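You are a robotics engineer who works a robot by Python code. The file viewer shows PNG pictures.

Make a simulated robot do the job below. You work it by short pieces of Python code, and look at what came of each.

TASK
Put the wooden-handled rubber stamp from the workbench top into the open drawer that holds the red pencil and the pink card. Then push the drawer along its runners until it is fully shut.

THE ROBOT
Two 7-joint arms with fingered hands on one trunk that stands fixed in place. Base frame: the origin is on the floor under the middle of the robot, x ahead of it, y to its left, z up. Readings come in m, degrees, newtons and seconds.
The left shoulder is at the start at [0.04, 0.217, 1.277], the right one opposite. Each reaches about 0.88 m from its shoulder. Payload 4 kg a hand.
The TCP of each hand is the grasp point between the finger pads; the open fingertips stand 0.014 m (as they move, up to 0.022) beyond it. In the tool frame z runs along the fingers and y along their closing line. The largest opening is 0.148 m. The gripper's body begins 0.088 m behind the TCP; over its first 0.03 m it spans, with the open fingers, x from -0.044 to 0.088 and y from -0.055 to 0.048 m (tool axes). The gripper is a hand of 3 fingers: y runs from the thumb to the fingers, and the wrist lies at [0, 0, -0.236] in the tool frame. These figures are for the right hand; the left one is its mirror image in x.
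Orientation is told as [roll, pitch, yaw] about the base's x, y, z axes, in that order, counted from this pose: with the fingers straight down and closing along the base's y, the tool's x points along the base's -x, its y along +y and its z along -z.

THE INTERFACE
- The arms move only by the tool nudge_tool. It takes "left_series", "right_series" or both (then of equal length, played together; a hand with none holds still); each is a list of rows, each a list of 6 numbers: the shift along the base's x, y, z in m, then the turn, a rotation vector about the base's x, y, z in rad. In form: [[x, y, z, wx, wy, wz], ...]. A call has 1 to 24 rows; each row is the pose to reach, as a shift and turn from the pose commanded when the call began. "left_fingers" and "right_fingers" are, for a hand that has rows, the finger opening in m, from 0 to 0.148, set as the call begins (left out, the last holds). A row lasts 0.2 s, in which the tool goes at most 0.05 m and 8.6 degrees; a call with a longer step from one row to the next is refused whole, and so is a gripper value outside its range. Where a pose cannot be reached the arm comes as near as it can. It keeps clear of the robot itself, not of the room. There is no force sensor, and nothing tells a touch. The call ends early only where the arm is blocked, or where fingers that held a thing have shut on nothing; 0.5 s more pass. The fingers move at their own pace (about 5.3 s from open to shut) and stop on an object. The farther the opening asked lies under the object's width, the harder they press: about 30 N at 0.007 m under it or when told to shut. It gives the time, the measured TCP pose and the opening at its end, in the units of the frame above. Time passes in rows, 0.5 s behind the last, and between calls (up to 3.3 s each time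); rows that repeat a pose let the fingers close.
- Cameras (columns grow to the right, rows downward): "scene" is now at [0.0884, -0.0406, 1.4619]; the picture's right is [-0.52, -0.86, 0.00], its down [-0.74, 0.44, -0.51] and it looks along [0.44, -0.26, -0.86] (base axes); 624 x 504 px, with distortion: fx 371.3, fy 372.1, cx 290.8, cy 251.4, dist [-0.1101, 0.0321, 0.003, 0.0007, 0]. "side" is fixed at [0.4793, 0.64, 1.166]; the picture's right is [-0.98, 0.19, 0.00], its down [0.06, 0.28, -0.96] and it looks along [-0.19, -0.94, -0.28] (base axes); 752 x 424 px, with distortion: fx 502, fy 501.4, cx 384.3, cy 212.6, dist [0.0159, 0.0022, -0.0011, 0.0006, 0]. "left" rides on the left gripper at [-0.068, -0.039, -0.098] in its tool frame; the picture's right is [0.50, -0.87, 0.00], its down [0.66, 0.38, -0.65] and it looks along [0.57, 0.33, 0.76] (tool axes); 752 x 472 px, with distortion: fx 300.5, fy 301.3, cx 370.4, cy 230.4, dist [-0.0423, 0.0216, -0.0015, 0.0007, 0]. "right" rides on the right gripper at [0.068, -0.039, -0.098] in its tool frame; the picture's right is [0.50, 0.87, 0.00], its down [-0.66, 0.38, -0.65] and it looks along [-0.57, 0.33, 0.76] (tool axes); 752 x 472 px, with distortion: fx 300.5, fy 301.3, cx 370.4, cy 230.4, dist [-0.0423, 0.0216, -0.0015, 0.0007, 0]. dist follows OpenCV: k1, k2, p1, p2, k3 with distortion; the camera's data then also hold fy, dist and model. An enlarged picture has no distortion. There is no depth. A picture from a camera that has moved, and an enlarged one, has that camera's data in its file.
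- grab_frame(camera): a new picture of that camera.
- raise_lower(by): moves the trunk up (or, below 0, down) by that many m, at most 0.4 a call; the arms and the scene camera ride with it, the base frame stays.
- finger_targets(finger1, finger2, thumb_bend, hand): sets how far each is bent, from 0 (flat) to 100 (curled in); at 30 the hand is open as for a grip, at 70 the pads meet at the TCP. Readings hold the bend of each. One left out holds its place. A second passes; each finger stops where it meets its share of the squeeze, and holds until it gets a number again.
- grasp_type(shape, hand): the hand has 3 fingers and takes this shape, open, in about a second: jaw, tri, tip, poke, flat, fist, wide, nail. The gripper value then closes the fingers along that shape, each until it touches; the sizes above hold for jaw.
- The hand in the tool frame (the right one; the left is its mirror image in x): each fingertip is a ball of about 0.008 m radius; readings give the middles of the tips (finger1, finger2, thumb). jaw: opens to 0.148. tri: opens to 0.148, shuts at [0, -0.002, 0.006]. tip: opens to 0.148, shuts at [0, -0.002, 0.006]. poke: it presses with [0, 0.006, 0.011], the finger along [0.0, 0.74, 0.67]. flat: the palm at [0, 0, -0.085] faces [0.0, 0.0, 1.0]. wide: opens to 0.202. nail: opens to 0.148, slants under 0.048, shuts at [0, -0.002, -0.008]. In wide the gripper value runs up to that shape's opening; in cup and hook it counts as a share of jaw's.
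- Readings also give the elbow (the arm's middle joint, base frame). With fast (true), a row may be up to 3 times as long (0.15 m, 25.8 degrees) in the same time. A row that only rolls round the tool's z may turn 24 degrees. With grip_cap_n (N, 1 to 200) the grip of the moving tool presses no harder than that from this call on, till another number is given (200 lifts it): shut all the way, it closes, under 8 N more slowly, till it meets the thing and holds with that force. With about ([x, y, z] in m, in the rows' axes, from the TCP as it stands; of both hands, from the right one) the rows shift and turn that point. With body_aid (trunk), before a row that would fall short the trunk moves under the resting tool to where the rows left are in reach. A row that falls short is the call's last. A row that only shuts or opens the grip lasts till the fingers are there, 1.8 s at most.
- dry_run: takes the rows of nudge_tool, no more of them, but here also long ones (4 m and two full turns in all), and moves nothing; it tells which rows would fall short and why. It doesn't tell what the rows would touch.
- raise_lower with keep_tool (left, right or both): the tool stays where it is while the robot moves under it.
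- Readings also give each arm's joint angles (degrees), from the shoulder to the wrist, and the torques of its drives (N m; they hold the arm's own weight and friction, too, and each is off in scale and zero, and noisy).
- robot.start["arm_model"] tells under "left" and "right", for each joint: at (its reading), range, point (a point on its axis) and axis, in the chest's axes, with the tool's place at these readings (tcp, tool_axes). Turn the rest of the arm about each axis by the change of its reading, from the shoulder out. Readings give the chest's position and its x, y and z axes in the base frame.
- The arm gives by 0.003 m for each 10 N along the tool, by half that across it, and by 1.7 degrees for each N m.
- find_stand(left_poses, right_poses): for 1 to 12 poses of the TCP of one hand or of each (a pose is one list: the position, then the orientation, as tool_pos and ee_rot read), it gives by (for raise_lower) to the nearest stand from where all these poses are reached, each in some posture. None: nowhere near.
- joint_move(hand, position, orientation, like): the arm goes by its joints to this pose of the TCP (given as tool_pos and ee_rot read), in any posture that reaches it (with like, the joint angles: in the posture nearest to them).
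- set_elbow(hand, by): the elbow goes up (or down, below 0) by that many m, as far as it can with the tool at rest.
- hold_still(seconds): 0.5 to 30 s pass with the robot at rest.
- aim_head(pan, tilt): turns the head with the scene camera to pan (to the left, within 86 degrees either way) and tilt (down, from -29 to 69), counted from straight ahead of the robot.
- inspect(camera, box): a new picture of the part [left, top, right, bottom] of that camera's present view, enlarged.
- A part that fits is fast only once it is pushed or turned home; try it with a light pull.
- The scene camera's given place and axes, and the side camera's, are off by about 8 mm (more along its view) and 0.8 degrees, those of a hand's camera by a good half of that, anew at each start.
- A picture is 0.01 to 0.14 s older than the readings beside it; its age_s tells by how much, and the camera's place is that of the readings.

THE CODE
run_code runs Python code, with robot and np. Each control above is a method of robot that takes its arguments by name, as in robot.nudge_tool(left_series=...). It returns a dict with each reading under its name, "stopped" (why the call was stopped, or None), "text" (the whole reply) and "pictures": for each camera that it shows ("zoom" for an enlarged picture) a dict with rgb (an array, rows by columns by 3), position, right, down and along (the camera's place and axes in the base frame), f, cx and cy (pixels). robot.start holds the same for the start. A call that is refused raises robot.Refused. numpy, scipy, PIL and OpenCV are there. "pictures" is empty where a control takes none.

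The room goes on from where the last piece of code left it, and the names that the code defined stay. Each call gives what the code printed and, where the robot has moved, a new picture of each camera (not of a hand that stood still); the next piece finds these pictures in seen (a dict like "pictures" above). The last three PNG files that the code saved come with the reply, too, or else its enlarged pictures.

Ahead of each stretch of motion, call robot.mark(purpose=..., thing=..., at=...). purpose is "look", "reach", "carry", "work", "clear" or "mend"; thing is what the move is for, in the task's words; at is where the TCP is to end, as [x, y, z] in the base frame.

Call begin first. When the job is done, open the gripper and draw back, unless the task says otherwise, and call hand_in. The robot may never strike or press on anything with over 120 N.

Request:
begin()

```text
The code runs in /workdir/runs/start0.
time_s: 0.0
left_tool_pos: [0.4531, -0.0085, 1.111]
left_ee_rot: [0.0, 0.1, 0.0]
left_width: 0.1477
left_shape: jaw
left_bend: [30.0, 30.0, 30.0]
left_fingertips: [[-0.0711, 0.0407, 0.0068], [0.0706, 0.0411, 0.0061], [0.0, -0.0817, 0.0058]]
left_joint angles: [93.4, 12.5, -81.1, 98.6, -127.8, 122.7, -45.7]
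left_joint torques: [24.87, -0.96, 4.96, -1.28, -0.1, -0.37, -0.04]
left_elbow: [0.3993, 0.2641, 1.3002]
right_tool_pos: [0.3865, -0.5206, 1.1556]
right_ee_rot: [0.1, 0.0, -0.1]
right_width: 0.1479
right_shape: jaw
right_bend: [30.0, 30.0, 30.0]
right_fingertips: [[0.0708, 0.0414, 0.006], [-0.0712, 0.0412, 0.006], [0.0007, -0.0821, 0.006]]
right_joint angles: [-12.5, 115.5, 7.6, 98.8, -95.5, 96.5, 72.3]
right_joint torques: [9.0, 15.78, 7.2, -2.48, 0.0, 0.05, -0.03]
right_elbow: [0.1058, -0.5446, 1.4285]
trunk travel left (down, up): [-0.446, 0.059]
chest position: [0.0053, -0.0019, 1.2766]
chest axes: [[1.0, -0.0002, -0.004], [0.0002, 1.0, 0.0021], [0.004, -0.0021, 1.0]]
head pan, tilt: [-31.0, 59.1]
at 0 s; pictures: scene, right, left, side
```

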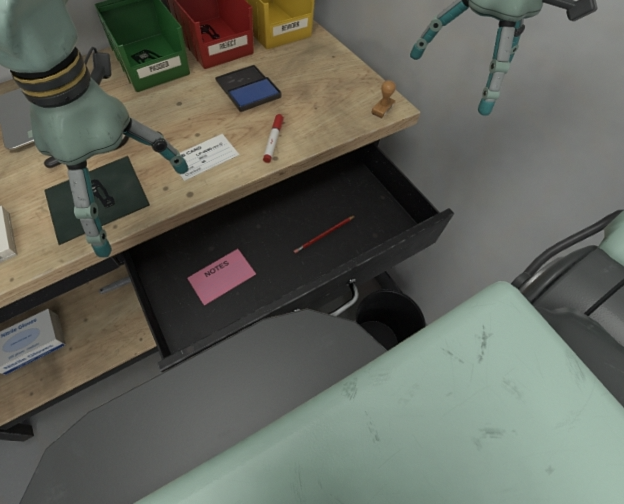

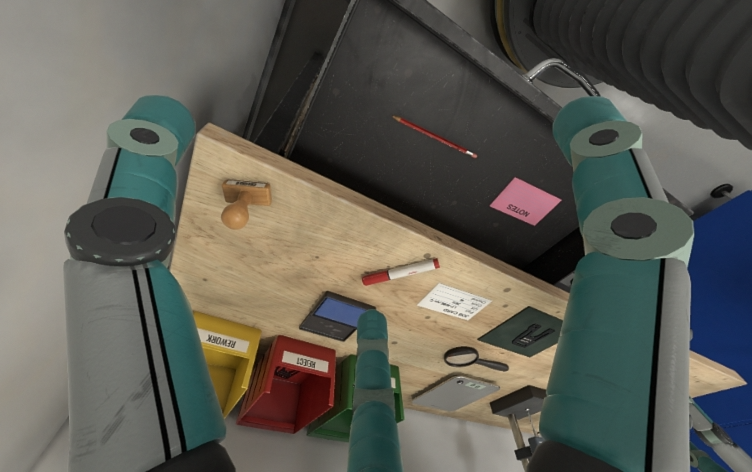

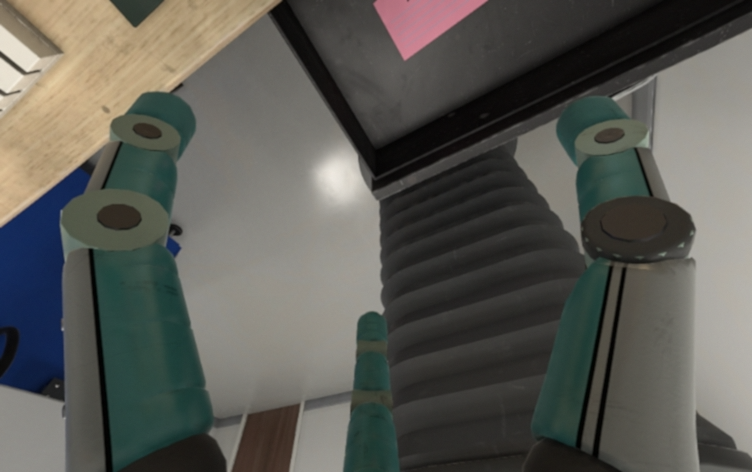

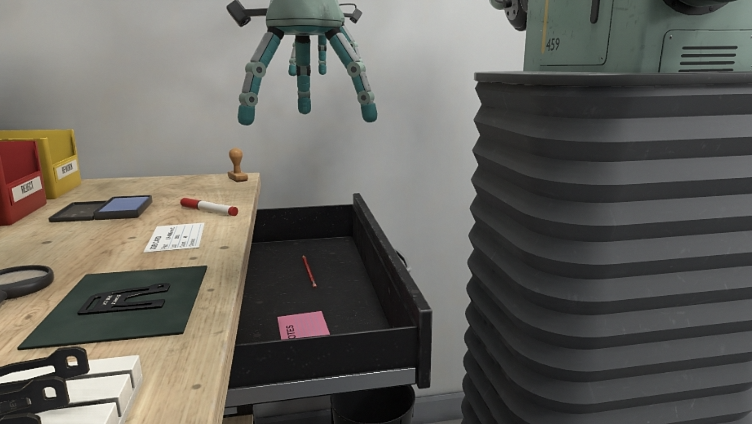

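```python
import numpy as np, cv2
from PIL import Image
S=robot.start
print(S.keys())
for k,p in S['pictures'].items():
    print(k,{a:(b if a!='rgb' else b.shape) for a,b in p.items()})
print(S['arm_model'])
z1=robot.inspect(camera='scene',box=[340,60,440,140])
z2=robot.inspect(camera='side',box=[190,130,290,200])
z3=robot.inspect(camera='right',box=[190,150,310,250])
for z in (z1,z2,z3):
    print({a:(b if a!='rgb' else b.shape) for a,b in z['pictures']['zoom'].items()})
```

```text
dict_keys(['stopped', 'text', 'time_s', 'left_tool_pos', 'left_ee_rot', 'left_width', 'left_shape', 'left_bend', 'left_fingertips', 'left_joint angles', 'left_joint torques', 'left_elbow', 'right_tool_pos', 'right_ee_rot', 'right_width', 'right_shape', 'right_bend', 'right_fingertips', 'right_joint angles', 'right_joint torques', 'right_elbow', 'trunk travel left (down, up)', 'chest position', 'chest axes', 'head pan, tilt', 'pictures', 'arm_model'])
scene {'position': array([ 0.0884, -0.0406,  1.4619]), 'right': array([-5.152e-01, -8.571e-01,  3.000e-04]), 'down': array([-0.7377,  0.4433, -0.5091]), 'along': array([ 0.4363, -0.2625, -0.8607]), 'f': 371.3, 'cx': 290.8, 'cy': 251.4, 'fy': 372.1, 'dist': array([-0.1101,  0.0321,  0.003 ,  0.0007,  0.    ]), 'model': 'radial', 'age_s': 0.021, 'rgb': (504, 624, 3)}
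right {'position': array([ 0.3186, -0.559 ,  1.2522]), 'right': array([-4.984e-01,  8.670e-01, -1.000e-04]), 'down': array([0.6557, 0.3771, 0.6541]), 'along': array([ 0.5671,  0.3259, -0.7563]), 'f': 300.5, 'cx': 370.4, 'cy': 230.4, 'fy': 301.3, 'dist': array([-0.0423,  0.0216, -0.0015,  0.0007,  0.    ]), 'model': 'radial', 'age_s': 0.045, 'rgb': (472, 752, 3)}
left {'position': array([ 0.5206, -0.0474,  1.2085]), 'right': array([-5.011e-01, -8.654e-01,  7.000e-04]), 'down': array([-0.6548,  0.3796,  0.6535]), 'along': array([-0.5658,  0.327 , -0.7569]), 'f': 300.5, 'cx': 370.4, 'cy': 230.4, 'fy': 301.3, 'dist': array([-0.0423,  0.0216, -0.0015,  0.0007,  0.    ]), 'model': 'radial', 'age_s': 0.048, 'rgb': (472, 752, 3)}
side {'position': array([0.4793, 0.64  , 1.166 ]), 'right': array([-0.9808,  0.1948,  0.    ]), 'down': array([ 0.0555,  0.2794, -0.9586]), 'along': array([-0.1868, -0.9402, -0.2848]), 'f': 502.0, 'cx': 384.3, 'cy': 212.6, 'fy': 501.4, 'dist': array([ 0.0159,  0.0022, -0.0011,  0.0006,  0.    ]), 'model': 'radial', 'age_s': 0.066, 'rgb': (424, 752, 3)}
{'left': {'at': [93.43, 12.49, -81.13, 98.59, -127.82, 122.66, -45.72], 'range': [[-66.0, 170.0], [-23.0, 147.0], [-147.0, 147.0], [2.0, 144.0], [-164.0, 164.0], [-164.0, 164.0], [-172.0, 172.0]], 'point': [[0.035, 0.1491, 0.0007], [0.035, 0.2192, 0.0005], [0.1417, 0.2429, 0.0073], [0.3969, 0.2693, 0.0282], [0.4318, 0.1838, 0.0449], [0.4423, -0.0025, 0.0748], [0.4426, -0.0026, 0.0198]], 'axis': [[0.0, -1.0, 0.0021], [-0.0638, 0.0021, 0.998], [-0.9743, -0.2165, -0.0618], [0.0963, -0.1525, -0.9836], [-0.0556, 0.9858, -0.1583], [0.6009, 0.6219, 0.5022], [-0.0069, 0.0035, 1.0]], 'slides': [False, False, False, False, False, False, False], 'tcp': [0.4439, -0.0033, -0.1609], 'tool_axes': [[-1.0, -0.0004, -0.0069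], [-0.0004, 1.0, -0.0035], [0.0069, -0.0035, -1.0]]}, 'right': {'at': [-12.51, 115.46, 7.58, 98.84, -95.5, 96.46, 72.29], 'range': [[-66.0, 170.0], [-23.0, 147.0], [-147.0, 147.0], [2.0, 144.0], [-164.0, 164.0], [-164.0, 164.0], [-172.0, 172.0]], 'point': [[0.035, -0.1438, 0.0013], [0.035, -0.2139, 0.0014], [0.045, -0.3127, 0.0476], [0.0982, -0.5417, 0.1526], [0.1916, -0.5509, 0.1507], [0.3744, -0.5142, 0.1207], [0.3749, -0.5144, 0.0657]], 'axis': [[0.0, -1.0, 0.0021], [-0.9771, 0.0004, 0.2127], [0.0914, -0.902, 0.4219], [0.0616, 0.428, 0.9017], [0.968, 0.1945, -0.1584], [0.2695, 0.8226, -0.5008], [0.0084, -0.0035, -1.0]], 'slides': [False, False, False, False, False, False, False], 'tcp': [0.3764, -0.515, -0.1149], 'tool_axes': [[-1.0, 0.0023, -0.0084], [0.0023, 1.0, -0.0034], [0.0084, -0.0035, -1.0]]}}
{'position': array([ 0.0884, -0.0406,  1.4619]), 'right': array([-5.152e-01, -8.571e-01,  3.000e-04]), 'down': array([-0.7377,  0.4433, -0.5091]), 'along': array([ 0.4363, -0.2625, -0.8607]), 'f': 2118.3, 'cx': -276.8, 'cy': 1146.5, 'age_s': 0.021, 'rgb': (503, 624, 3)}
{'position': array([0.4793, 0.64  , 1.166 ]), 'right': array([-0.9808,  0.1948,  0.    ]), 'down': array([ 0.0555,  0.2794, -0.9586]), 'along': array([-0.1868, -0.9402, -0.2848]), 'f': 3012.9, 'cx': 1240.8, 'cy': 495.7, 'age_s': 0.066, 'rgb': (421, 752, 3)}
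{'position': array([ 0.3186, -0.559 ,  1.2522]), 'right': array([-4.984e-01,  8.670e-01, -1.000e-04]), 'down': array([0.6557, 0.3771, 0.6541]), 'along': array([ 0.5671,  0.3259, -0.7563]), 'f': 1401.3, 'cx': 944.3, 'cy': 378.4, 'age_s': 0.045, 'rgb': (472, 752, 3)}
at 0 s; pictures: 002_zoom.png, 003_zoom.png, 004_zoom.png
```

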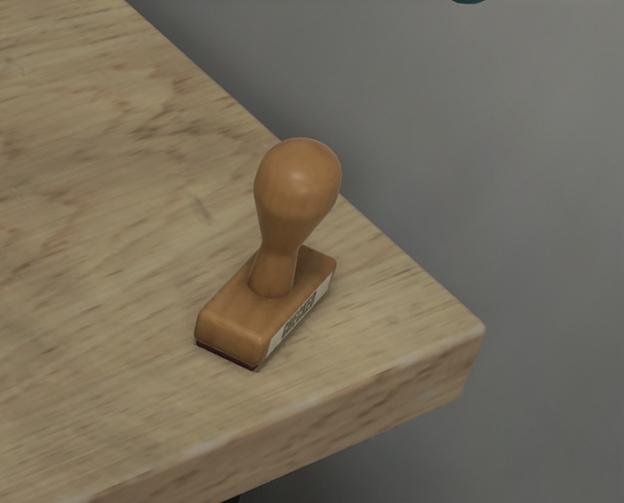

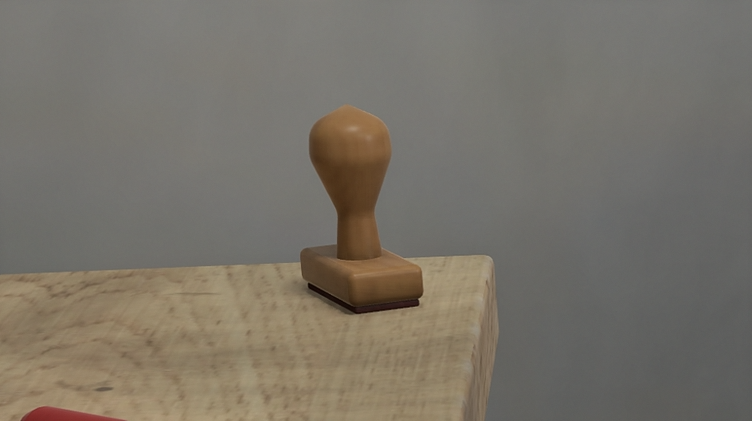

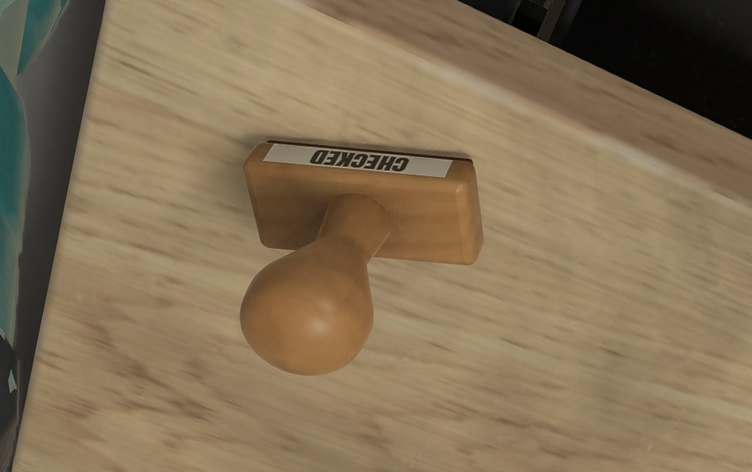

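```python
def ray(p,u,v):
    f=p['f']; fy=p.get('fy',f)
    if 'dist' in p:
        K=np.array([[f,0,p['cx']],[0,fy,p['cy']],[0,0,1]])
        xy=cv2.undistortPointsIter(np.array([[[u,v]]],float),K,np.array(p['dist']),None,None,(3,100,1e-9))[0,0]
    else:
        xy=np.array([(u-p['cx'])/f,(v-p['cy'])/fy])
    d=xy[0]*np.array(p['right'])+xy[1]*np.array(p['down'])+np.array(p['along'])
    return np.array(p['position']),d/np.linalg.norm(d)
def tri(*obs):
    A=np.zeros((3,3));b=np.zeros(3);rs=[ray(*o) for o in obs]
    for o,d in rs:
        M=np.eye(3)-np.outer(d,d);A+=M;b+=M@o
    x=np.linalg.solve(A,b)
    return x.round(4),[round(float(np.linalg.norm(np.cross(x-o,d))),4) for o,d in rs]
def onp(p,u,v,val,ax=2):
    o,d=ray(p,u,v); return (o+d*(val-o[ax])/d[ax]).round(4)
def proj(p,X):
    d=np.array(X)-p['position']; x=d@p['right']/(d@p['along']); y=d@p['down']/(d@p['along'])
    if 'dist' in p:
        k1,k2,p1,p2,k3=p['dist']; r2=x*x+y*y; g=1+k1*r2+k2*r2*r2
        x,y=x*g+2*p1*x*y+p2*(r2+2*x*x), y*g+p1*(r2+2*y*y)+2*p2*x*y
    return np.array([p['f']*x+p['cx'],p.get('fy',p['f'])*y+p['cy']])
Z1,Z2,Z3=[z['pictures']['zoom'] for z in (z1,z2,z3)]
P=S['pictures']
print('ball',tri((Z1,298,181),(Z2,349.5,146),(Z3,307,312)))
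print('bench corner',tri((Z1,485,326),(Z2,491,256),(P['right'],208,123)))
print('neck base',tri((Z1,270,281),(Z2,359,255),(Z3,359,222)))
print('rubber corner near-left',tri((Z1,256,371),(Z2,418,306),(Z3,471,159)))
z4=robot.inspect(camera='scene',box=[280,120,480,340]);Z4=z4['pictures']['zoom']
z5=robot.inspect(camera='side',box=[200,170,480,424]);Z5=z5['pictures']['zoom']
z6=robot.inspect(camera='right',box=[240,0,640,260]);Z6=z6['pictures']['zoom']
```

```text
ball (array([ 0.5952, -0.593 ,  0.9611]), [0.0041, 0.0028, 0.0045])
bench corner (array([ 0.5426, -0.6656,  0.8966]), [0.0051, 0.005, 0.0072])
neck base (array([ 0.5959, -0.5925,  0.9174]), [0.004, 0.0031, 0.0052])
rubber corner near-left (array([ 0.5727, -0.5719,  0.8997]), [0.0043, 0.0027, 0.0051])
at 0 s; pictures: 005_zoom.png, 006_zoom.png, 007_zoom.png
```

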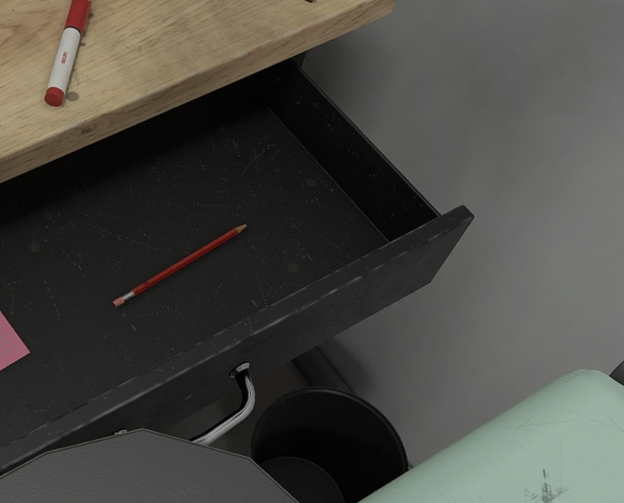

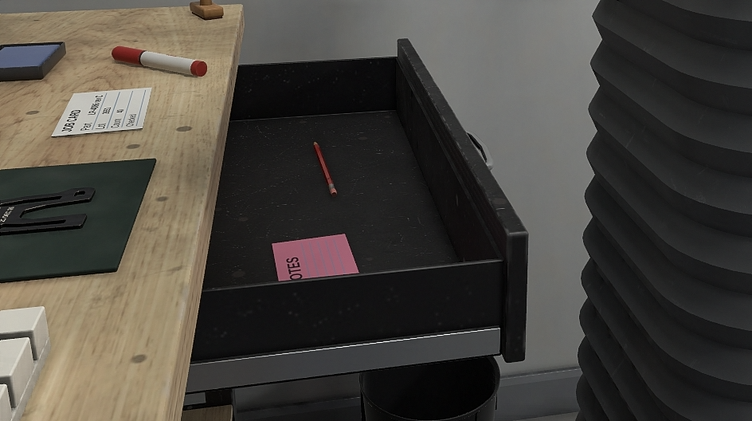

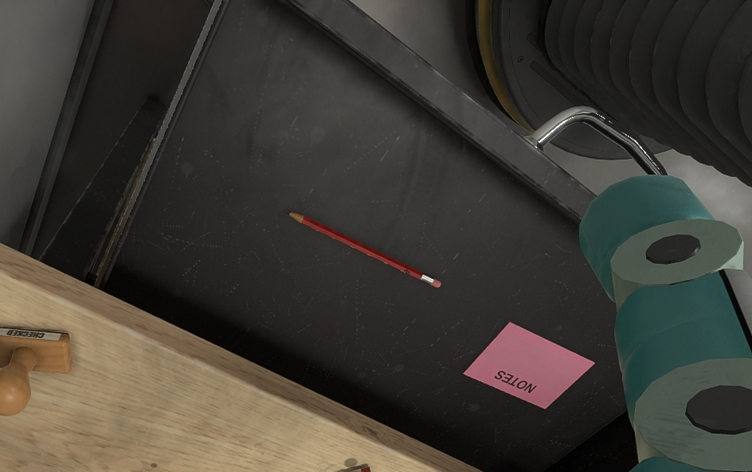

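```python
print('pencil tip',tri((Z4,247,225),(Z5,315,142),(Z6,289,213)))
print('pencil end',tri((Z4,114,304),(Z5,334,196),(Z6,441,285)))
print('card corner',tri((Z4,30,351),(Z5,345,234),(Z6,510,322)))
print('front top right outer',tri((Z4,474,215),(Z5,408,39)))
print('front top right inner',tri((Z4,463,205),(Z5,398,39)))
print('sidewall top at front',tri((Z4,440,215),(Z5,397,57)))
print('floor corner',tri((Z4,389,241),(Z5,397,110)))
def zoom(cam,box):
    return robot.inspect(camera=cam,box=box)['pictures']['zoom']
Z7=zoom('scene',[100,220,300,390])
Z8=zoom('left',[240,0,680,280])
Z9=zoom('side',[210,290,450,424])
```

```text
pencil tip (array([ 0.4552, -0.436 ,  0.75  ]), [0.0007, 0.0031, 0.0036])
pencil end (array([ 0.4416, -0.2619,  0.7495]), [0.0027, 0.0043, 0.0018])
card corner (array([ 0.4374, -0.1652,  0.7488]), [0.0035, 0.0052, 0.0021])
front top right outer (array([ 0.3029, -0.5648,  0.8541]), [0.0004, 0.0004])
front top right inner (array([ 0.3174, -0.5645,  0.8544]), [0.0012, 0.0012])
sidewall top at front (array([ 0.3242, -0.554 ,  0.8317]), [0.0028, 0.0028])
floor corner (array([ 0.3394, -0.5331,  0.7631]), [0.0158, 0.0158])
at 0 s; pictures: 008_zoom.png, 009_zoom.png, 010_zoom.png
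```

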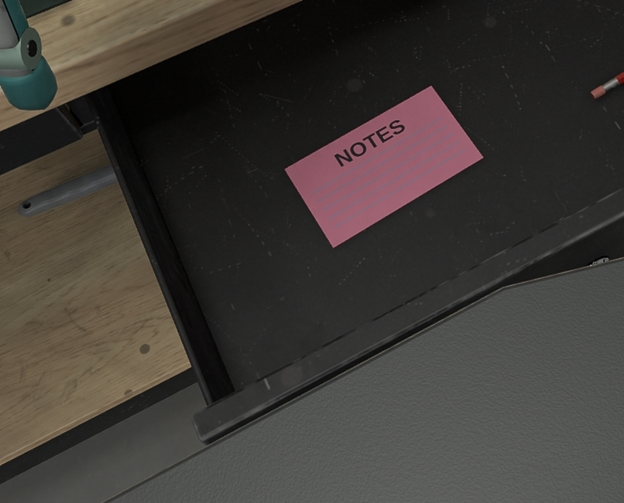

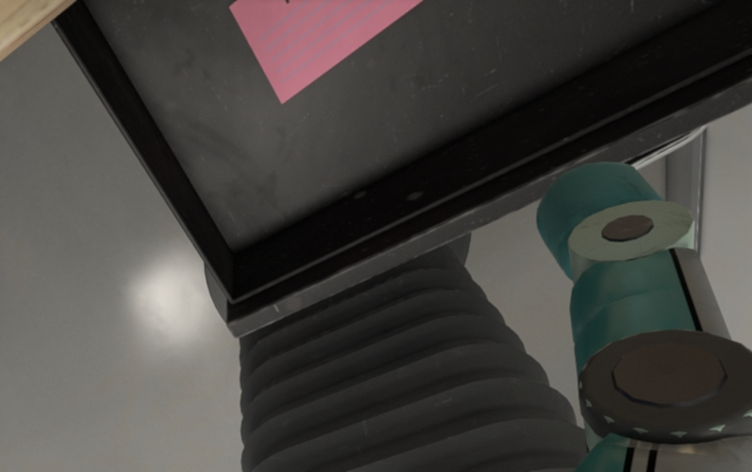

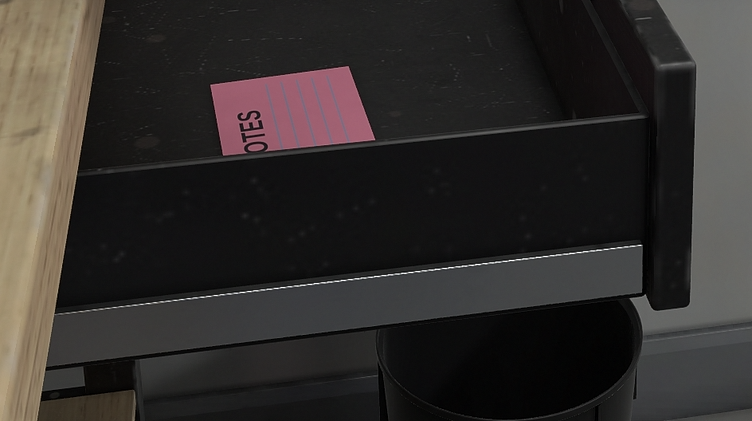

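```python
Z10=zoom('scene',[400,10,540,130])
Z11=zoom('scene',[70,130,230,270])
Z12=zoom('side',[225,40,395,135])
```

```text
at 0 s; pictures: 011_zoom.png, 012_zoom.png, 013_zoom.png
```

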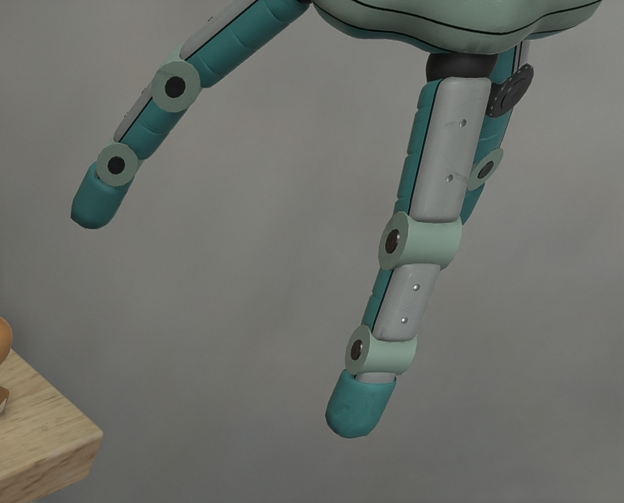

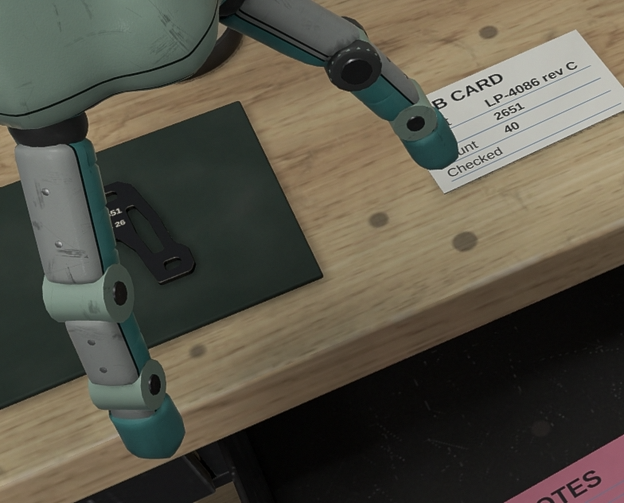

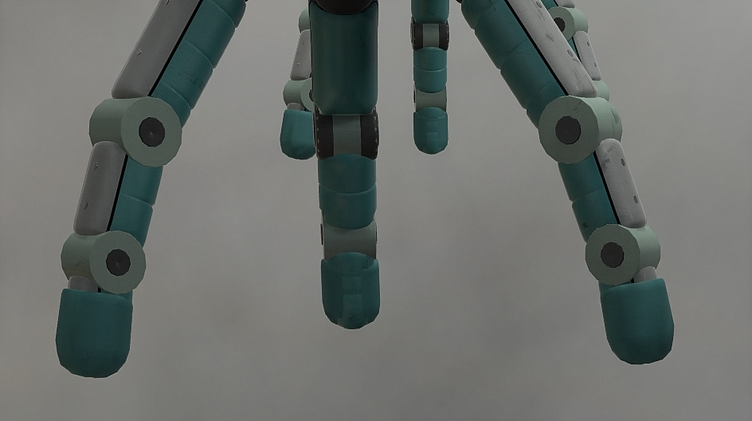

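```python
Z13=zoom('scene',[170,50,330,180])
Z14=zoom('side',[30,170,270,305])
Z15=zoom('right',[290,230,570,405])
```

```text
at 0 s; pictures: 014_zoom.png, 015_zoom.png, 016_zoom.png
```

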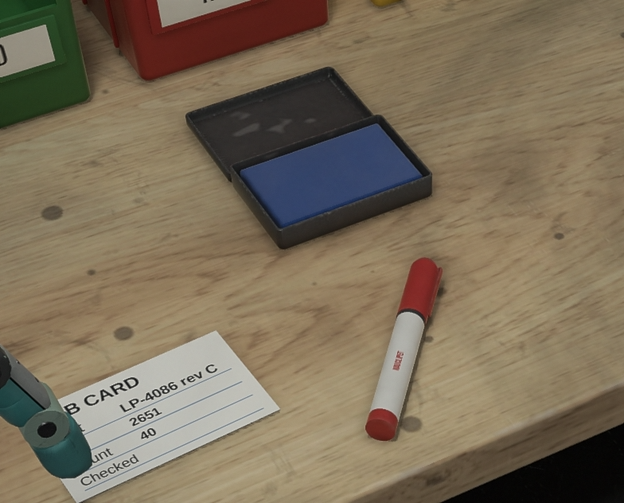

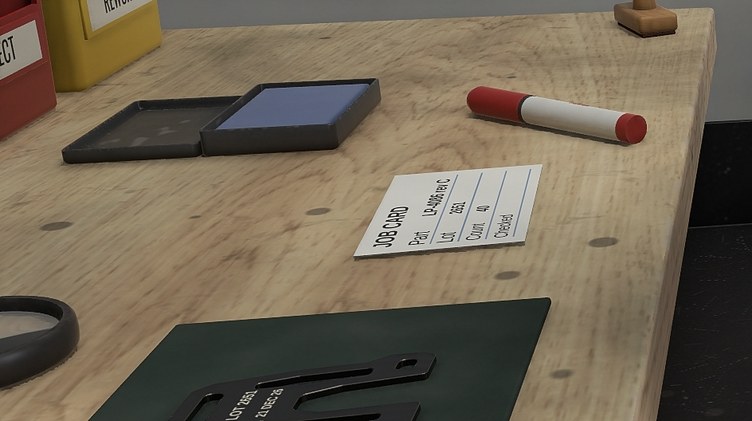

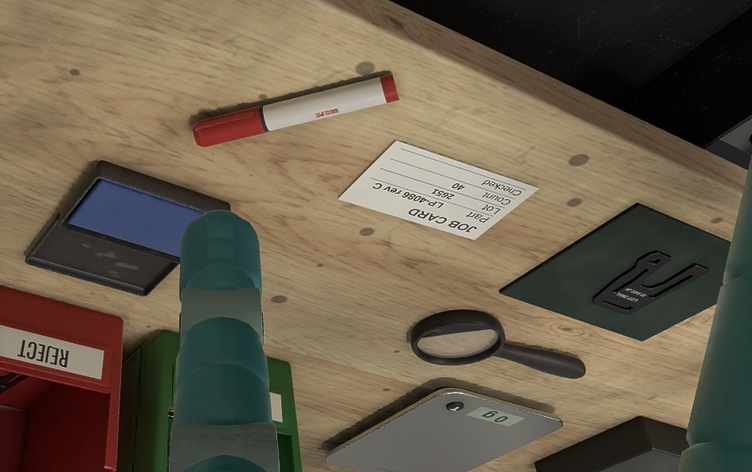

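```python
from scipy.optimize import least_squares
from scipy.spatial.transform import Rotation as Rot
R0=np.diag([-1.,1,-1])
def toolR(rpy): return Rot.from_euler('xyz',rpy,degrees=True).as_matrix()@R0
def tips(rd,h): return np.array(rd[h+'_tool_pos'])+np.array(rd[h+'_fingertips'])@toolR(rd[h+'_ee_rot']).T
TL,TR=tips(S,'left'),tips(S,'right')
for n,Z,T in(('Z10',Z10,TR),('Z11',Z11,TL),('Z12L',Z12,TL),('Z12R',Z12,TR)): print(n,[proj(Z,t).round() for t in T])
print([proj(P['right'],t).round() for t in TR],[proj(P['left'],t).round() for t in TL], proj(Z15,TR[2]))
sc,sd,rt,lf='scene','side','right','left'
pts={
'ball':[(sc,Z1,298,181),(sd,Z2,349.5,146),(rt,Z3,307,312)],
'corner':[(sc,Z1,485,326),(sd,Z2,491,256),(rt,P['right'],208,125)],
'rub':[(sc,Z1,256,371),(sd,Z2,418,306),(rt,Z3,471,159)],
'ptip':[(sc,Z4,247,225),(sd,Z5,315,142),(rt,Z6,289,213)],
'pend':[(sc,Z4,114,304),(sd,Z5,334,196),(rt,Z6,441,285)],
'F_c1':[(sc,Z7,483,157),(sd,Z9,349,66),(rt,Z6,510,322)],
'F_c2':[(sc,Z7,432,86),(sd,Z9,211,84),(rt,Z6,464,374)],
'F_c3':[(sc,Z7,285,170),(rt,Z6,545,409),(lf,Z8,229,8)],
'F_c4':[(sc,Z7,333,247),(rt,Z6,595,363),(lf,Z8,282,103)],
'B_j1':[(sc,Z13,216,331),(sd,Z14,394,175),(rt,Z15,339,199)],
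'B_j2':[(sc,Z13,279,409),(sd,Z14,542,164),(rt,Z15,396,140)],
'B_j3':[(sc,Z11,444,193),(sd,Z14,525,241),(rt,Z15,539,187)],
'B_j4':[(sd,Z14,354,256),(rt,Z15,475,240)],
'B_k1':[(sc,Z11,465,241),(sd,Z14,602,242),(rt,Z15,578,160)],
'B_k2':[(sc,Z11,379,219),(sd,Z14,507,275),(rt,Z15,574,202)],
'B_k3':[(sc,Z13,123,333),(sd,Z14,318,211),(rt,Z15,367,231)],
'B_k4':[(sc,Z13,52,213),(sd,Z14,56,226),(rt,Z15,279,299)],
'B_k5':[(sc,Z13,559,236),(rt,Z15,74,72)],
'B_k6':[(sc,Z11,197,351),(sd,Z14,561,374)],
'm1':[(sc,Z11,323,276),(sd,Z14,550,298),(rt,Z15,638,203)],
'm2':[(sc,Z11,240,101),(sd,Z14,176,324),(rt,Z15,499,291)],
'fLo':[(sc,Z7,202,441),(sd,Z9,695,65),(lf,Z8,235,338)],
'fLi':[(sc,Z7,194,414),(sd,Z9,656,67),(lf,Z8,227,321)],
'fRo':[(sc,Z4,474,215),(sd,Z5,408,39)],
'fRi':[(sc,Z4,463,205),(sd,Z5,398,39)],
'wR':[(sc,Z4,440,215),(sd,Z5,397,57)],
'wL':[(sc,Z7,208,405),(sd,Z9,646,117),(lf,Z8,231,302)],
}
known=[(sc,Z10,93,207,TR[1]),(sc,Z10,352,412,TR[0]),(sc,Z11,154,430,TL[1]),(sc,Z11,434,147,TL[2]),
(sd,Z12,93,346,TL[0]),(sd,Z12,641,334,TL[1]),(sd,Z12,352,303,TL[2]),(sd,Z12,298,143,TR[1]),(sd,Z12,431,139,TR[2]),(rt,Z15,221,244,TR[2])]
cams=[sc,sd,rt,lf]
def corr(p,c):
    q=dict(p);R=Rot.from_rotvec(c[3:]).as_matrix()
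    q['position']=np.array(p['position'])+c[:3]
    for k in('right','down','along'): q[k]=R@np.array(p[k])
    return q
names=list(pts)
X0=np.array([tri(*[o[1:] for o in pts[n]])[0] for n in names])
def angerr(p,u,v,X):
    o,d=ray(p,u,v);e=(X-o)/np.linalg.norm(X-o);return e-d
def res(x):
    C={c:x[6*i:6*i+6] for i,c in enumerate(cams)};zb,zf=x[24:26];X=x[26:].reshape(-1,3);r=[]
    for c in cams:
        s=1 if c in(sc,sd) else .6
        r+=list(C[c][:3]/(.006*s))+list(C[c][3:]/(np.radians(.55)*s))
    for n,Xi in zip(names,X):
        for c,p,u,v in pts[n]:
            r+=list(angerr(corr(p,C[c]),u,v,Xi)/(.001 if n[1]=='_' else .002))
        if n[:2]=='B_': r.append((Xi[2]-zb)/.0005)
        if n[:2]=='F_': r.append((Xi[2]-zf)/.0005)
    for c,p,u,v,T in known: r+=list(angerr(corr(p,C[c]),u,v,T)/(.002/np.linalg.norm(T-p['position'])))
    return np.array(r)
sol=least_squares(res,np.r_[np.zeros(24),.9,.747,X0.ravel()],loss='soft_l1')
x=sol.x;C={c:x[6*i:6*i+6] for i,c in enumerate(cams)}
print(sol.cost,len(sol.fun),np.abs(sol.fun).max())
for c in cams: print(c,C[c][:3].round(4),np.degrees(C[c][3:]).round(2))
print(x[24:26])
XX=dict(zip(names,x[26:].reshape(-1,3)))
for n in names: print(n,XX[n].round(4))
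```

```text
Z10 [array([338., 388.]), array([ 78., 195.]), array([426., 193.])]
Z11 [array([ 53., 155.]), array([160., 430.]), array([429., 148.])]
Z12L [array([ 82., 350.]), array([619., 336.]), array([339., 302.])]
Z12R [array([587., 137.]), array([292., 138.]), array([424., 135.])]
[array([576., 117.]), array([370., 319.]), array([163., 114.])] [array([168., 114.]), array([370., 318.]), array([575., 116.])] [-340.36752579 -308.13726032]
115.49765734972772 293 47.21285997963269
scene [ 0.0068 -0.0003  0.0028] [-0.49  0.86  0.64]
side [ 0.0056 -0.005  -0.0028] [-0.21 -0.03 -0.13]
right [-0.0028 -0.0059 -0.0005] [ 0.39 -0.05  0.14]
left [ 0.0034  0.0007 -0.0002] [ 0.18 -0.36  0.13]
[0.90113608 0.75012663]
ball [ 0.5975 -0.5941  0.9613]
corner [ 0.534  -0.6628  0.8997]
rub [ 0.5744 -0.5726  0.9008]
ptip [ 0.4556 -0.4383  0.7516]
pend [ 0.4409 -0.264   0.751 ]
F_c1 [ 0.4363 -0.1672  0.75  ]
F_c2 [ 0.5116 -0.1607  0.7502]
F_c3 [ 0.5009 -0.0342  0.7501]
F_c4 [ 0.4258 -0.0409  0.7502]
B_j1 [ 0.7025 -0.2326  0.902 ]
B_j2 [ 0.6272 -0.238   0.9016]
B_j3 [ 0.618  -0.1114  0.9017]
B_j4 [ 0.6934 -0.1058  0.902 ]
B_k1 [ 0.5817 -0.1086  0.9006]
B_k2 [ 0.6199 -0.0723  0.9007]
B_k3 [ 0.729  -0.1853  0.9007]
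B_k4 [ 0.8514 -0.1886  0.9008]
B_k5 [ 0.6758 -0.4585  0.901 ]
B_k6 [0.5822 0.0433 0.9009]
m1 [ 0.5954 -0.0317  0.9027]
m2 [ 0.7444 -0.0327  0.9031]
fLo [0.308  0.0692 0.8574]
fLi [0.325  0.0674 0.8562]
fRo [ 0.3065 -0.5691  0.8564]
fRi [ 0.3207 -0.5683  0.8567]
wR [ 0.3293 -0.5595  0.8335]
wL [0.3283 0.0624 0.8333]
at 0 s; pictures: none, as the robot has not moved
```

```python
known[-1]=(rt,Z15,221,244,TR[1])
sol=least_squares(res,np.r_[np.zeros(24),.9,.747,X0.ravel()],loss='soft_l1')
x=sol.x;C={c:x[6*i:6*i+6] for i,c in enumerate(cams)}
print(sol.cost,len(sol.fun),np.abs(sol.fun).max())
for c in cams: print(c,C[c][:3].round(4),np.degrees(C[c][3:]).round(2))
zb,zf=x[24:26];print(zb,zf)
XX=dict(zip(names,x[26:].reshape(-1,3)))
for n in names: print(n,XX[n].round(4))
c1,c2,c3=corr(Z1,C[sc]),corr(Z2,C[sd]),corr(Z3,C[rt])
B=XX['ball']
print('profile')
for (ul,ur,v) in [(346,346,104),(318,380,120),(308,391,146),(312,389,163),(325,382,186),(337,375,211),(336,382,255)]:
    a,b=onp(c2,ul,v,B[1],1),onp(c2,ur,v,B[1],1);print(((a+b)/2).round(4),round(np.linalg.norm(a-b),4))
print('rubber',onp(c1,196,345,zb),onp(c1,256,371,zb),onp(c3,267,141,zb),onp(c3,471,159,zb))
for h in(.017,.019): print('base top',[onp(c3,u,v,zb+h) for u,v in[(243,163),(466,183),(475,266),(261,247)]])
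print('neck base',tri((c1,270,281),(c2,359,255),(c3,359,222)))
cS,cD,cR,cL=[corr(P[c],C[c]) for c in cams]
print('bench edge',[onp(cS,u,v,zb) for u,v in[(419,113),(200,200),(10,291)]],[onp(cD,u,v,zb) for u,v in[(259,174),(207,422)]])
c4,c5,c6,c9=corr(Z4,C[sc]),corr(Z5,C[sd]),corr(Z6,C[rt]),corr(Z9,C[sd])
print('front bottom',onp(c9,689,306,XX['fLo'][1],1),onp(c4,431,283,.307,0))
print('handle base',onp(c4,239,370,.307,0),onp(c4,121,436,.307,0))
print('handle bend',tri((c4,250,405),(c6,580,112)))
print('bench bottom edge',onp(c1,460,398,XX['corner'][0],0))
print('trunk', onp(cD,476,75,0,1),onp(cD,466,330,0,1))
Z16=zoom('scene',[280,250,400,340])
Z17=zoom('side',[370,220,450,300])
Z18=zoom('scene',[340,110,440,200])
```

```text
40.486917475872644 293 5.763001853804784
scene [ 0.0073 -0.0011  0.002 ] [-0.44  0.82  0.73]
side [ 0.0051 -0.0068 -0.003 ] [-0.24 -0.07 -0.1 ]
right [-0.0009 -0.0036 -0.0002] [0.37 0.03 0.21]
left [ 0.0032  0.0009 -0.0005] [ 0.21 -0.36  0.16]
0.9022632480829175 0.7517351928626774
ball [ 0.5975 -0.5914  0.9627]
corner [ 0.5348 -0.66    0.9011]
rub [ 0.5747 -0.5701  0.9023]
ptip [ 0.4562 -0.4364  0.7533]
pend [ 0.4413 -0.2628  0.7527]
F_c1 [ 0.4367 -0.1664  0.7516]
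F_c2 [ 0.5117 -0.1598  0.7518]
F_c3 [ 0.5008 -0.0338  0.7517]
F_c4 [ 0.426  -0.0406  0.7518]
B_j1 [ 0.7019 -0.2314  0.9032]
B_j2 [ 0.6269 -0.2368  0.9028]
B_j3 [ 0.6177 -0.1107  0.9028]
B_j4 [ 0.6927 -0.1051  0.9031]
B_k1 [ 0.5815 -0.1079  0.9017]
B_k2 [ 0.6195 -0.0718  0.9018]
B_k3 [ 0.7283 -0.1843  0.9019]
B_k4 [ 0.8502 -0.1874  0.9019]
B_k5 [ 0.6756 -0.4563  0.9022]
B_k6 [0.5818 0.0435 0.902 ]
m1 [ 0.5951 -0.0312  0.9037]
m2 [ 0.7436 -0.0321  0.9042]
fLo [0.3085 0.0691 0.8583]
fLi [0.3255 0.0673 0.8571]
fRo [ 0.3075 -0.5669  0.8576]
fRi [ 0.3216 -0.5662  0.8579]
wR [ 0.3302 -0.5575  0.8349]
wL [0.3288 0.0624 0.8343]
profile
[ 0.5975 -0.5914  0.9788] 0.0
[ 0.5969 -0.5914  0.9724] 0.0234
[ 0.5976 -0.5914  0.9622] 0.0315
[ 0.5977 -0.5914  0.9554] 0.0292
[ 0.5974 -0.5914  0.9462] 0.0217
[ 0.5973 -0.5914  0.9362] 0.0145
[ 0.5975 -0.5914  0.9184] 0.0176
rubber [ 0.5962 -0.5591  0.9023] [ 0.5725 -0.5706  0.9023] [ 0.5984 -0.6225  0.9023] [ 0.5752 -0.57    0.9023]
base top [array([ 0.5953, -0.6238,  0.9193]), array([ 0.571 , -0.5684,  0.9193]), array([ 0.5978, -0.5572,  0.9193]), array([ 0.622 , -0.613 ,  0.9193])]
base top [array([ 0.5936, -0.6234,  0.9213]), array([ 0.5695, -0.5683,  0.9213]), array([ 0.5961, -0.5573,  0.9213]), array([ 0.6201, -0.6127,  0.9213])]
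neck base (array([ 0.5977, -0.5911,  0.9191]), [0.0008, 0.0007, 0.0012])
bench edge [array([ 0.5472, -0.6612,  0.9023]), array([ 0.5578, -0.1193,  0.9023]), array([0.5474, 0.2468, 0.9023])] [array([ 0.55  , -0.6413,  0.9023]), array([0.5537, 0.2898, 0.9023])]
front bottom [0.3089 0.0691 0.7431] [ 0.307  -0.5723  0.7344]
handle base [ 0.307  -0.3155  0.7912] [ 0.307  -0.1906  0.7885]
handle bend (array([ 0.2713, -0.3005,  0.8007]), [0.0001, 0.0001])
bench bottom edge [ 0.5348 -0.6495  0.8843]
trunk [0.2375 0.     1.1508] [0.2339 0.     0.7837]
at 0 s; pictures: 017_zoom.png, 018_zoom.png, 019_zoom.png
```

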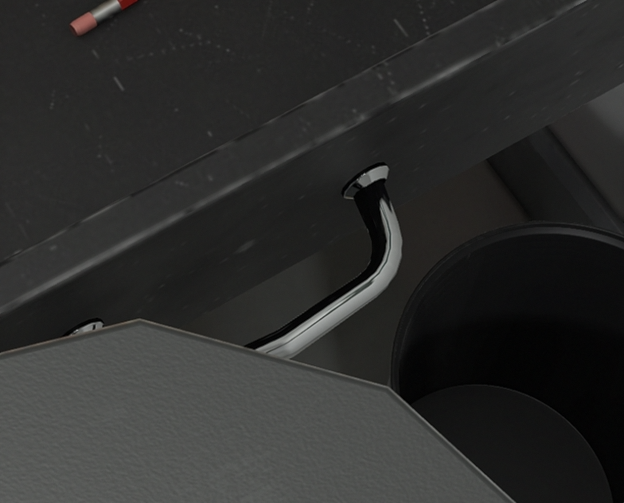

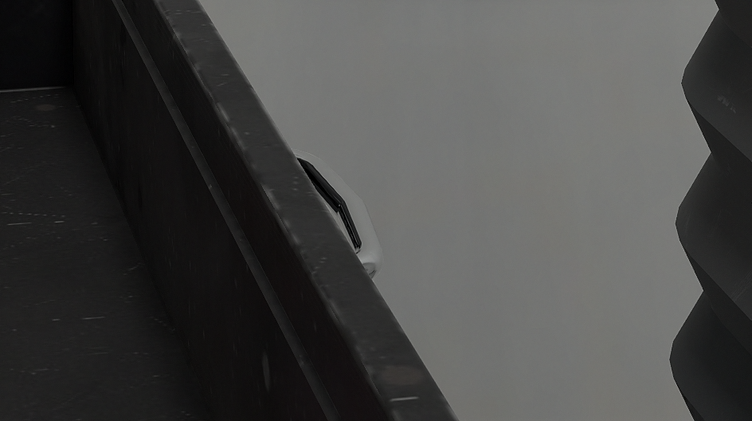

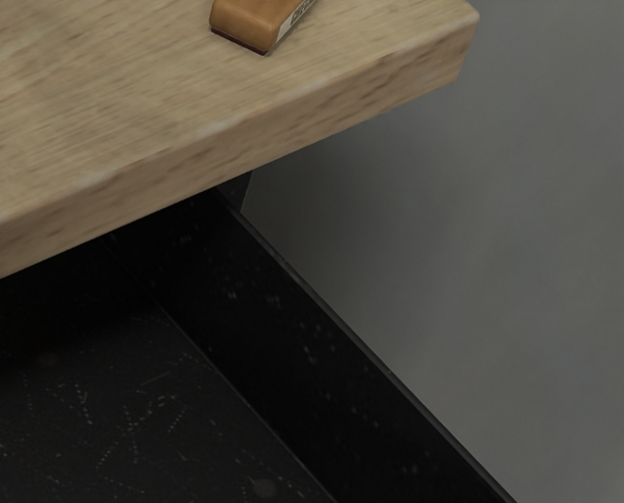

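```python
print('trunk plate',[onp(cS,u,v,1.15)[:2] for u,v in[(387,350),(355,321),(307,309),(265,319),(165,372),(90,412),(47,448),(20,500)]])
c18=corr(Z18,C[sc])
print('cabinet',onp(c18,240,211,.8345),onp(c18,218,190,.8345),onp(c18,252,173,-.575,1))
print('bench edge', onp(c18,0,225,zb),onp(c18,478,14,zb), onp(c18,0,278,.535,0),onp(c18,456,78,.535,0))
print('right cam: cabinet', onp(c6,92,278,.8345), onp(c6,100,290,.8345), onp(c6,222,0,.8345))
cur_p=np.array(S['right_tool_pos']);cur_R=toolR(S['right_ee_rot'])
def row(p,R,p0,Rc): return list(np.array(p)-p0)+list(Rot.from_matrix(R@Rc.T).as_rotvec())
def lean(az,tilt,yaw):
    a=np.radians(az);ax=np.array([np.sin(a),-np.cos(a),0])
    return Rot.from_rotvec(ax*np.radians(tilt)).as_matrix()@Rot.from_euler('z',yaw,degrees=True).as_matrix()@R0
G=np.array([.5975,-.5914,.961])
for tilt in(0,8,12,16,20):
  for yaw in (0,):
    R=lean(-34,tilt,yaw)
    r=robot.dry_run(right_series=[row(G-R[:,2]*.07,R,cur_p,cur_R),row(G,R,cur_p,cur_R),row(G+[0,0,.04],R,cur_p,cur_R)])
    print(tilt,yaw,R[:,2].round(2),r['text'])
Z19=zoom('right',[235,90,325,170])
Z20=zoom('scene',[95,235,165,295])
Z21=zoom('side',[205,370,285,424])
```

```text
trunk plate [array([ 0.1253, -0.1599]), array([ 0.1609, -0.1509]), array([ 0.192 , -0.1199]), array([ 0.2026, -0.0827]), array([0.203 , 0.0123]), array([0.2028, 0.0785]), array([0.1933, 0.1173]), array([0.168 , 0.1442])]
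cabinet [ 0.5545 -0.5616  0.8345] [ 0.5699 -0.5609  0.8345] [ 0.5659 -0.575   0.8413]
bench edge [ 0.5458 -0.4179  0.9023] [ 0.5491 -0.6664  0.9023] [ 0.535  -0.4131  0.8853] [ 0.535  -0.6489  0.886 ]
right cam: cabinet [ 0.5625 -0.5708  0.8345] [ 0.5698 -0.5612  0.8345] [ 0.3449 -0.5636  0.8345]
0 0 [ 0.  0. -1.] right hand would fall short: row 1, 2, 3 (row 1: joint 1 at its end (1 is at the shoulder); short by 0.051 m and 0.0 degrees; no clear posture reaches the last pose from here; it does with the tool turned by [0.0, -30.0, 0.0] degrees about the base axes; with body_aid the robot looks for a place from which the rows are in reach)
right fingertips at the last pose, as now bent (base frame): [[0.524, -0.548, 0.996], [0.666, -0.548, 0.996], [0.595, -0.671, 0.996]]
8 0 [ 0.12 -0.08 -0.99] right hand would fall short: row 1, 2, 3 (row 1: joint 1 at its end (1 is at the shoulder); short by 0.011 m and 0.0 degrees; another posture of the arm reaches the last pose; with body_aid the robot looks for a place from which the rows are in reach)
right fingertips at the last pose, as now bent (base frame): [[0.525, -0.549, 0.985], [0.666, -0.549, 1.001], [0.595, -0.672, 1.003]]
12 0 [ 0.17 -0.12 -0.98] right hand would fall short: row 2, 3 (row 2: joint 1 at its end (1 is at the shoulder); short by 0.054 m and 0.0 degrees; another posture of the arm reaches the last pose; with body_aid the robot looks for a place from which the rows are in reach)
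right fingertips at the last pose, as now bent (base frame): [[0.527, -0.55, 0.979], [0.666, -0.549, 1.004], [0.595, -0.671, 1.006]]
16 0 [ 0.23 -0.15 -0.96] right hand would fall short: row 2, 3 (row 2: joint 1 at its end (1 is at the shoulder); short by 0.034 m and 0.0 degrees; another posture of the arm reaches the last pose; with body_aid the robot looks for a place from which the rows are in reach)
right fingertips at the last pose, as now bent (base frame): [[0.528, -0.551, 0.974], [0.666, -0.549, 1.006], [0.595, -0.671, 1.009]]
20 0 [ 0.28 -0.19 -0.94] right hand would fall short: row 2 (row 2: joint 1 at its end (1 is at the shoulder); short by 0.021 m and 0.0 degrees; another posture of the arm reaches the last pose; with body_aid the robot looks for a place from which the rows are in reach)
right fingertips at the last pose, as now bent (base frame): [[0.53, -0.552, 0.968], [0.666, -0.548, 1.009], [0.594, -0.671, 1.012]]
at 0 s; pictures: scene, side, 025_zoom.png, 026_zoom.png, 027_zoom.png
```

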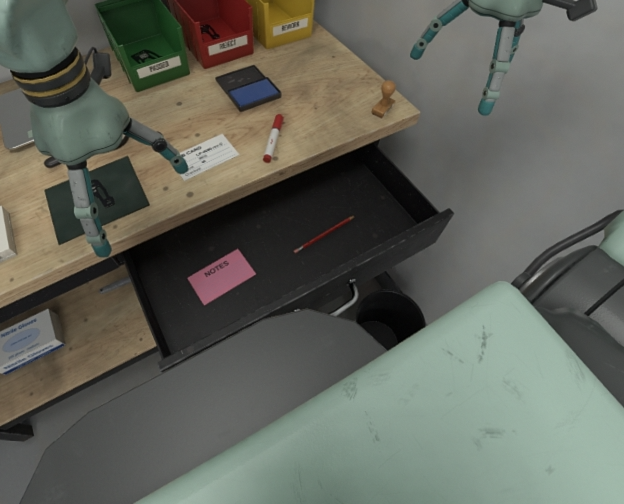

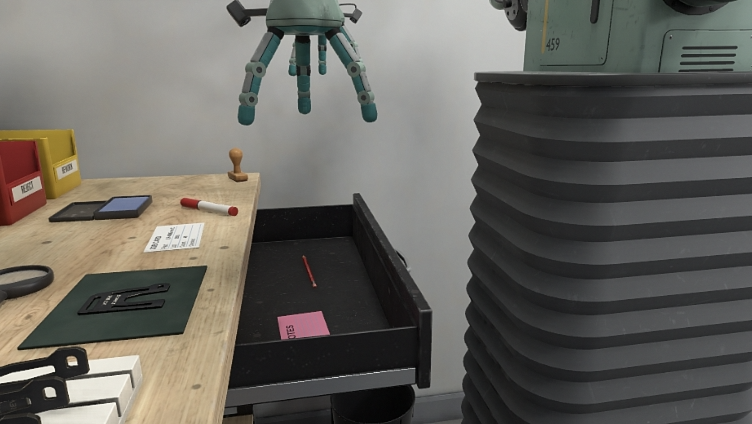

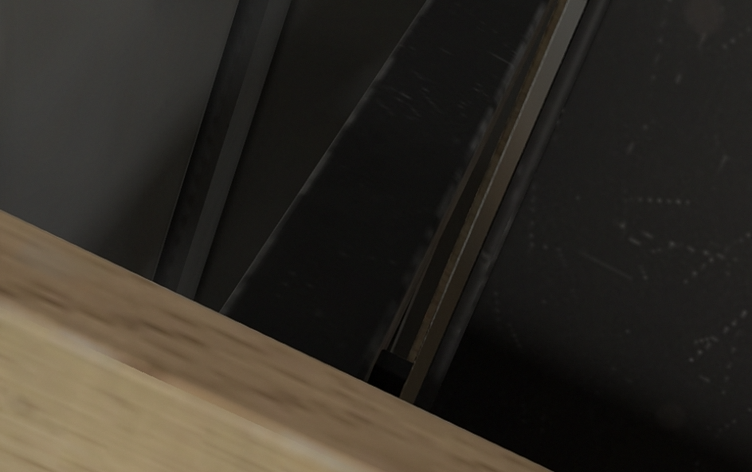

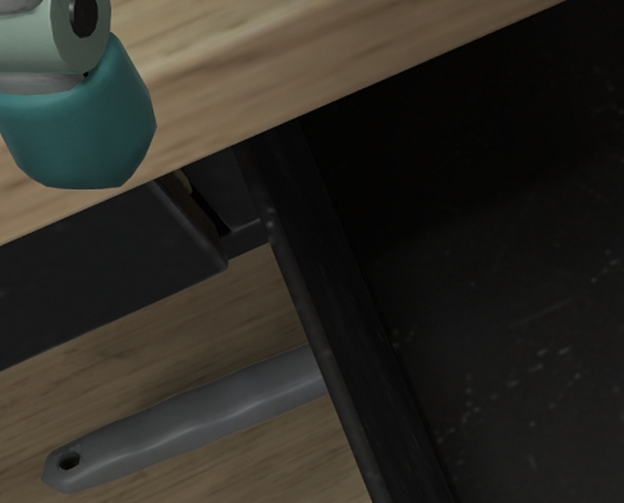

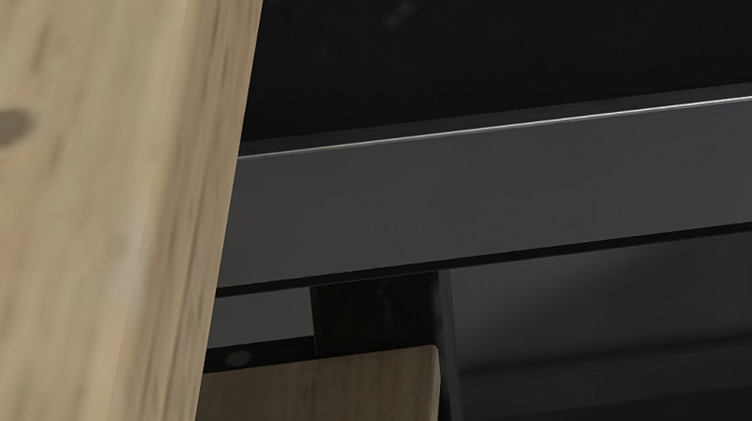

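```python
c20=corr(Z20,C[sc])
print('neighbour drawer corner',onp(c20,228,267,.742),onp(c20,228,267,.073,1),onp(c20,0,370,.742),onp(c20,152,183,.566,0),onp(c20,228,267,.566,0))
print('bench underside',onp(c18,0,278,.548,0),onp(c18,456,78,.548,0))
AM=S['arm_model']['right'];q0=np.array(AM['at']);lim=np.array(AM['range'])
ch_p=np.array(S['chest position']);ch_R=np.array(S['chest axes']).T
def fk(q,dz=0):
    R=np.eye(3);t=np.zeros(3);J=[]
    for i in range(7):
        a=np.array(AM['axis'][i]);a/=np.linalg.norm(a);p=np.array(AM['point'][i])
        J.append(R@p+t)
        Ri=Rot.from_rotvec(a*np.radians(q[i]-q0[i])).as_matrix()
        t=R@(p-Ri@p)+t;R=R@Ri
    o=ch_p+[0,0,dz]
    return o+ch_R@(R@np.array(AM['tcp'])+t),ch_R@R@np.array(AM['tool_axes']).T,o+np.array(J)@ch_R.T
print(fk(q0))
def ik(p,R,qs,dz=0,w=1e-4):
    def f(q):
        a,b,_=fk(q,dz);return np.r_[(a-p)*10,Rot.from_matrix(b@R.T).as_rotvec()*2,w*(q-qs)]
    s=least_squares(f,np.clip(qs,lim[:,0]+3.1,lim[:,1]-3.1),bounds=(lim[:,0]+3,lim[:,1]-3))
    return s.x,np.linalg.norm(s.fun[:3])/10,np.degrees(np.linalg.norm(s.fun[3:6])/2)
rng=np.random.default_rng(0)
for tilt in(0,10,15):
    R=lean(-34,tilt,0);print('tilt',tilt)
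    for k in range(12):
        qs=rng.uniform(lim[:,0],lim[:,1]) if k else q0
        q,e,a=ik(G,R,qs)
        if e<.002 or k==0: print(q.round(),round(e,4),round(a,1),fk(q)[2][3].round(2))
for tilt in(0,5,10,15):
    R=lean(-34,tilt,0);rpy=Rot.from_matrix(R@R0.T).as_euler('xyz',degrees=True)
    print(tilt,robot.find_stand(right_poses=[list(G)+list(rpy),list(G+[0,0,.06])+list(rpy)])['text'])
```

```text
neighbour drawer corner [0.6083 0.0892 0.742 ] [0.5449 0.073  0.8312] [0.6079 0.1499 0.742 ] [0.566  0.0792 0.8445] [0.566  0.0784 0.8016]
bench underside [ 0.548  -0.4241  0.8681] [ 0.548  -0.6669  0.8689]
(array([ 0.3811374 , -0.51673399,  1.1591129 ]), array([[-1.00003314,  0.0024864 ,  0.0043993 ],
       [ 0.00251764,  1.00000668, -0.00140168],
       [-0.00439517, -0.0013092 , -1.00004095]]), array([[ 0.04027644, -0.14570973,  1.27745802],
       [ 0.04026282, -0.21580994,  1.27741081],
       [ 0.05042786, -0.31470896,  1.32336333],
       [ 0.10400206, -0.5439401 ,  1.42766963],
       [ 0.19739262, -0.55315479,  1.42537671],
       [ 0.38007996, -0.51642835,  1.39472258],
       [ 0.38035992, -0.51651295,  1.33972016]]))
tilt 0
[-63. 140.   0.  63. -35.  44.  57.] 0.0534 12.4 [ 0.3  -0.45  1.38]
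tilt 10
[-63. 139.   0.  66. -37.  35.  64.] 0.0398 7.8 [ 0.3  -0.45  1.38]
[ 84.  21. 101.  30.  64.  84.  14.] 0.0 0.0 [ 0.37 -0.37  1.24]
[  65.   38.  -13.   30.   59. -107.  -82.] 0.0 0.0 [ 0.32 -0.43  1.18]
[  65.   34.    1.   30.   47. -108.  -85.] 0.0 0.0 [ 0.33 -0.42  1.18]
[  94.   42. -144.   30.  -63.   70.   49.] 0.0 0.0 [ 0.32 -0.45  1.27]
[ 69.  25.  43.  30. 116. 106.  14.] 0.0 0.0 [ 0.35 -0.39  1.18]
tilt 15
[-63. 139.   0.  68. -40.  30.  69.] 0.0333 5.8 [ 0.3  -0.45  1.38]
[  57.   32.   11.   45.   43. -113.  -84.] 0.0 0.0 [ 0.31 -0.41  1.13]
[ 85.  15. 103.  45.  70.  77.   6.] 0.0 0.0 [ 0.38 -0.34  1.24]
[  61.   47.  -38.   45. -161.   99.   47.] 0.0 0.0 [ 0.28 -0.47  1.17]
[  61.   47.  -38.   45. -161.   99.   47.] 0.0 0.0 [ 0.28 -0.47  1.17]
[  61.   47.  -38.   45. -161.   99.   47.] 0.0 0.0 [ 0.28 -0.47  1.17]
[  87.   52. -108.   45. -104.   72.   64.] 0.0 0.0 [ 0.28 -0.49  1.26]
0 by: None
5 by: None
10 by: None
15 by: None
at 0 s; pictures: scene, side
```

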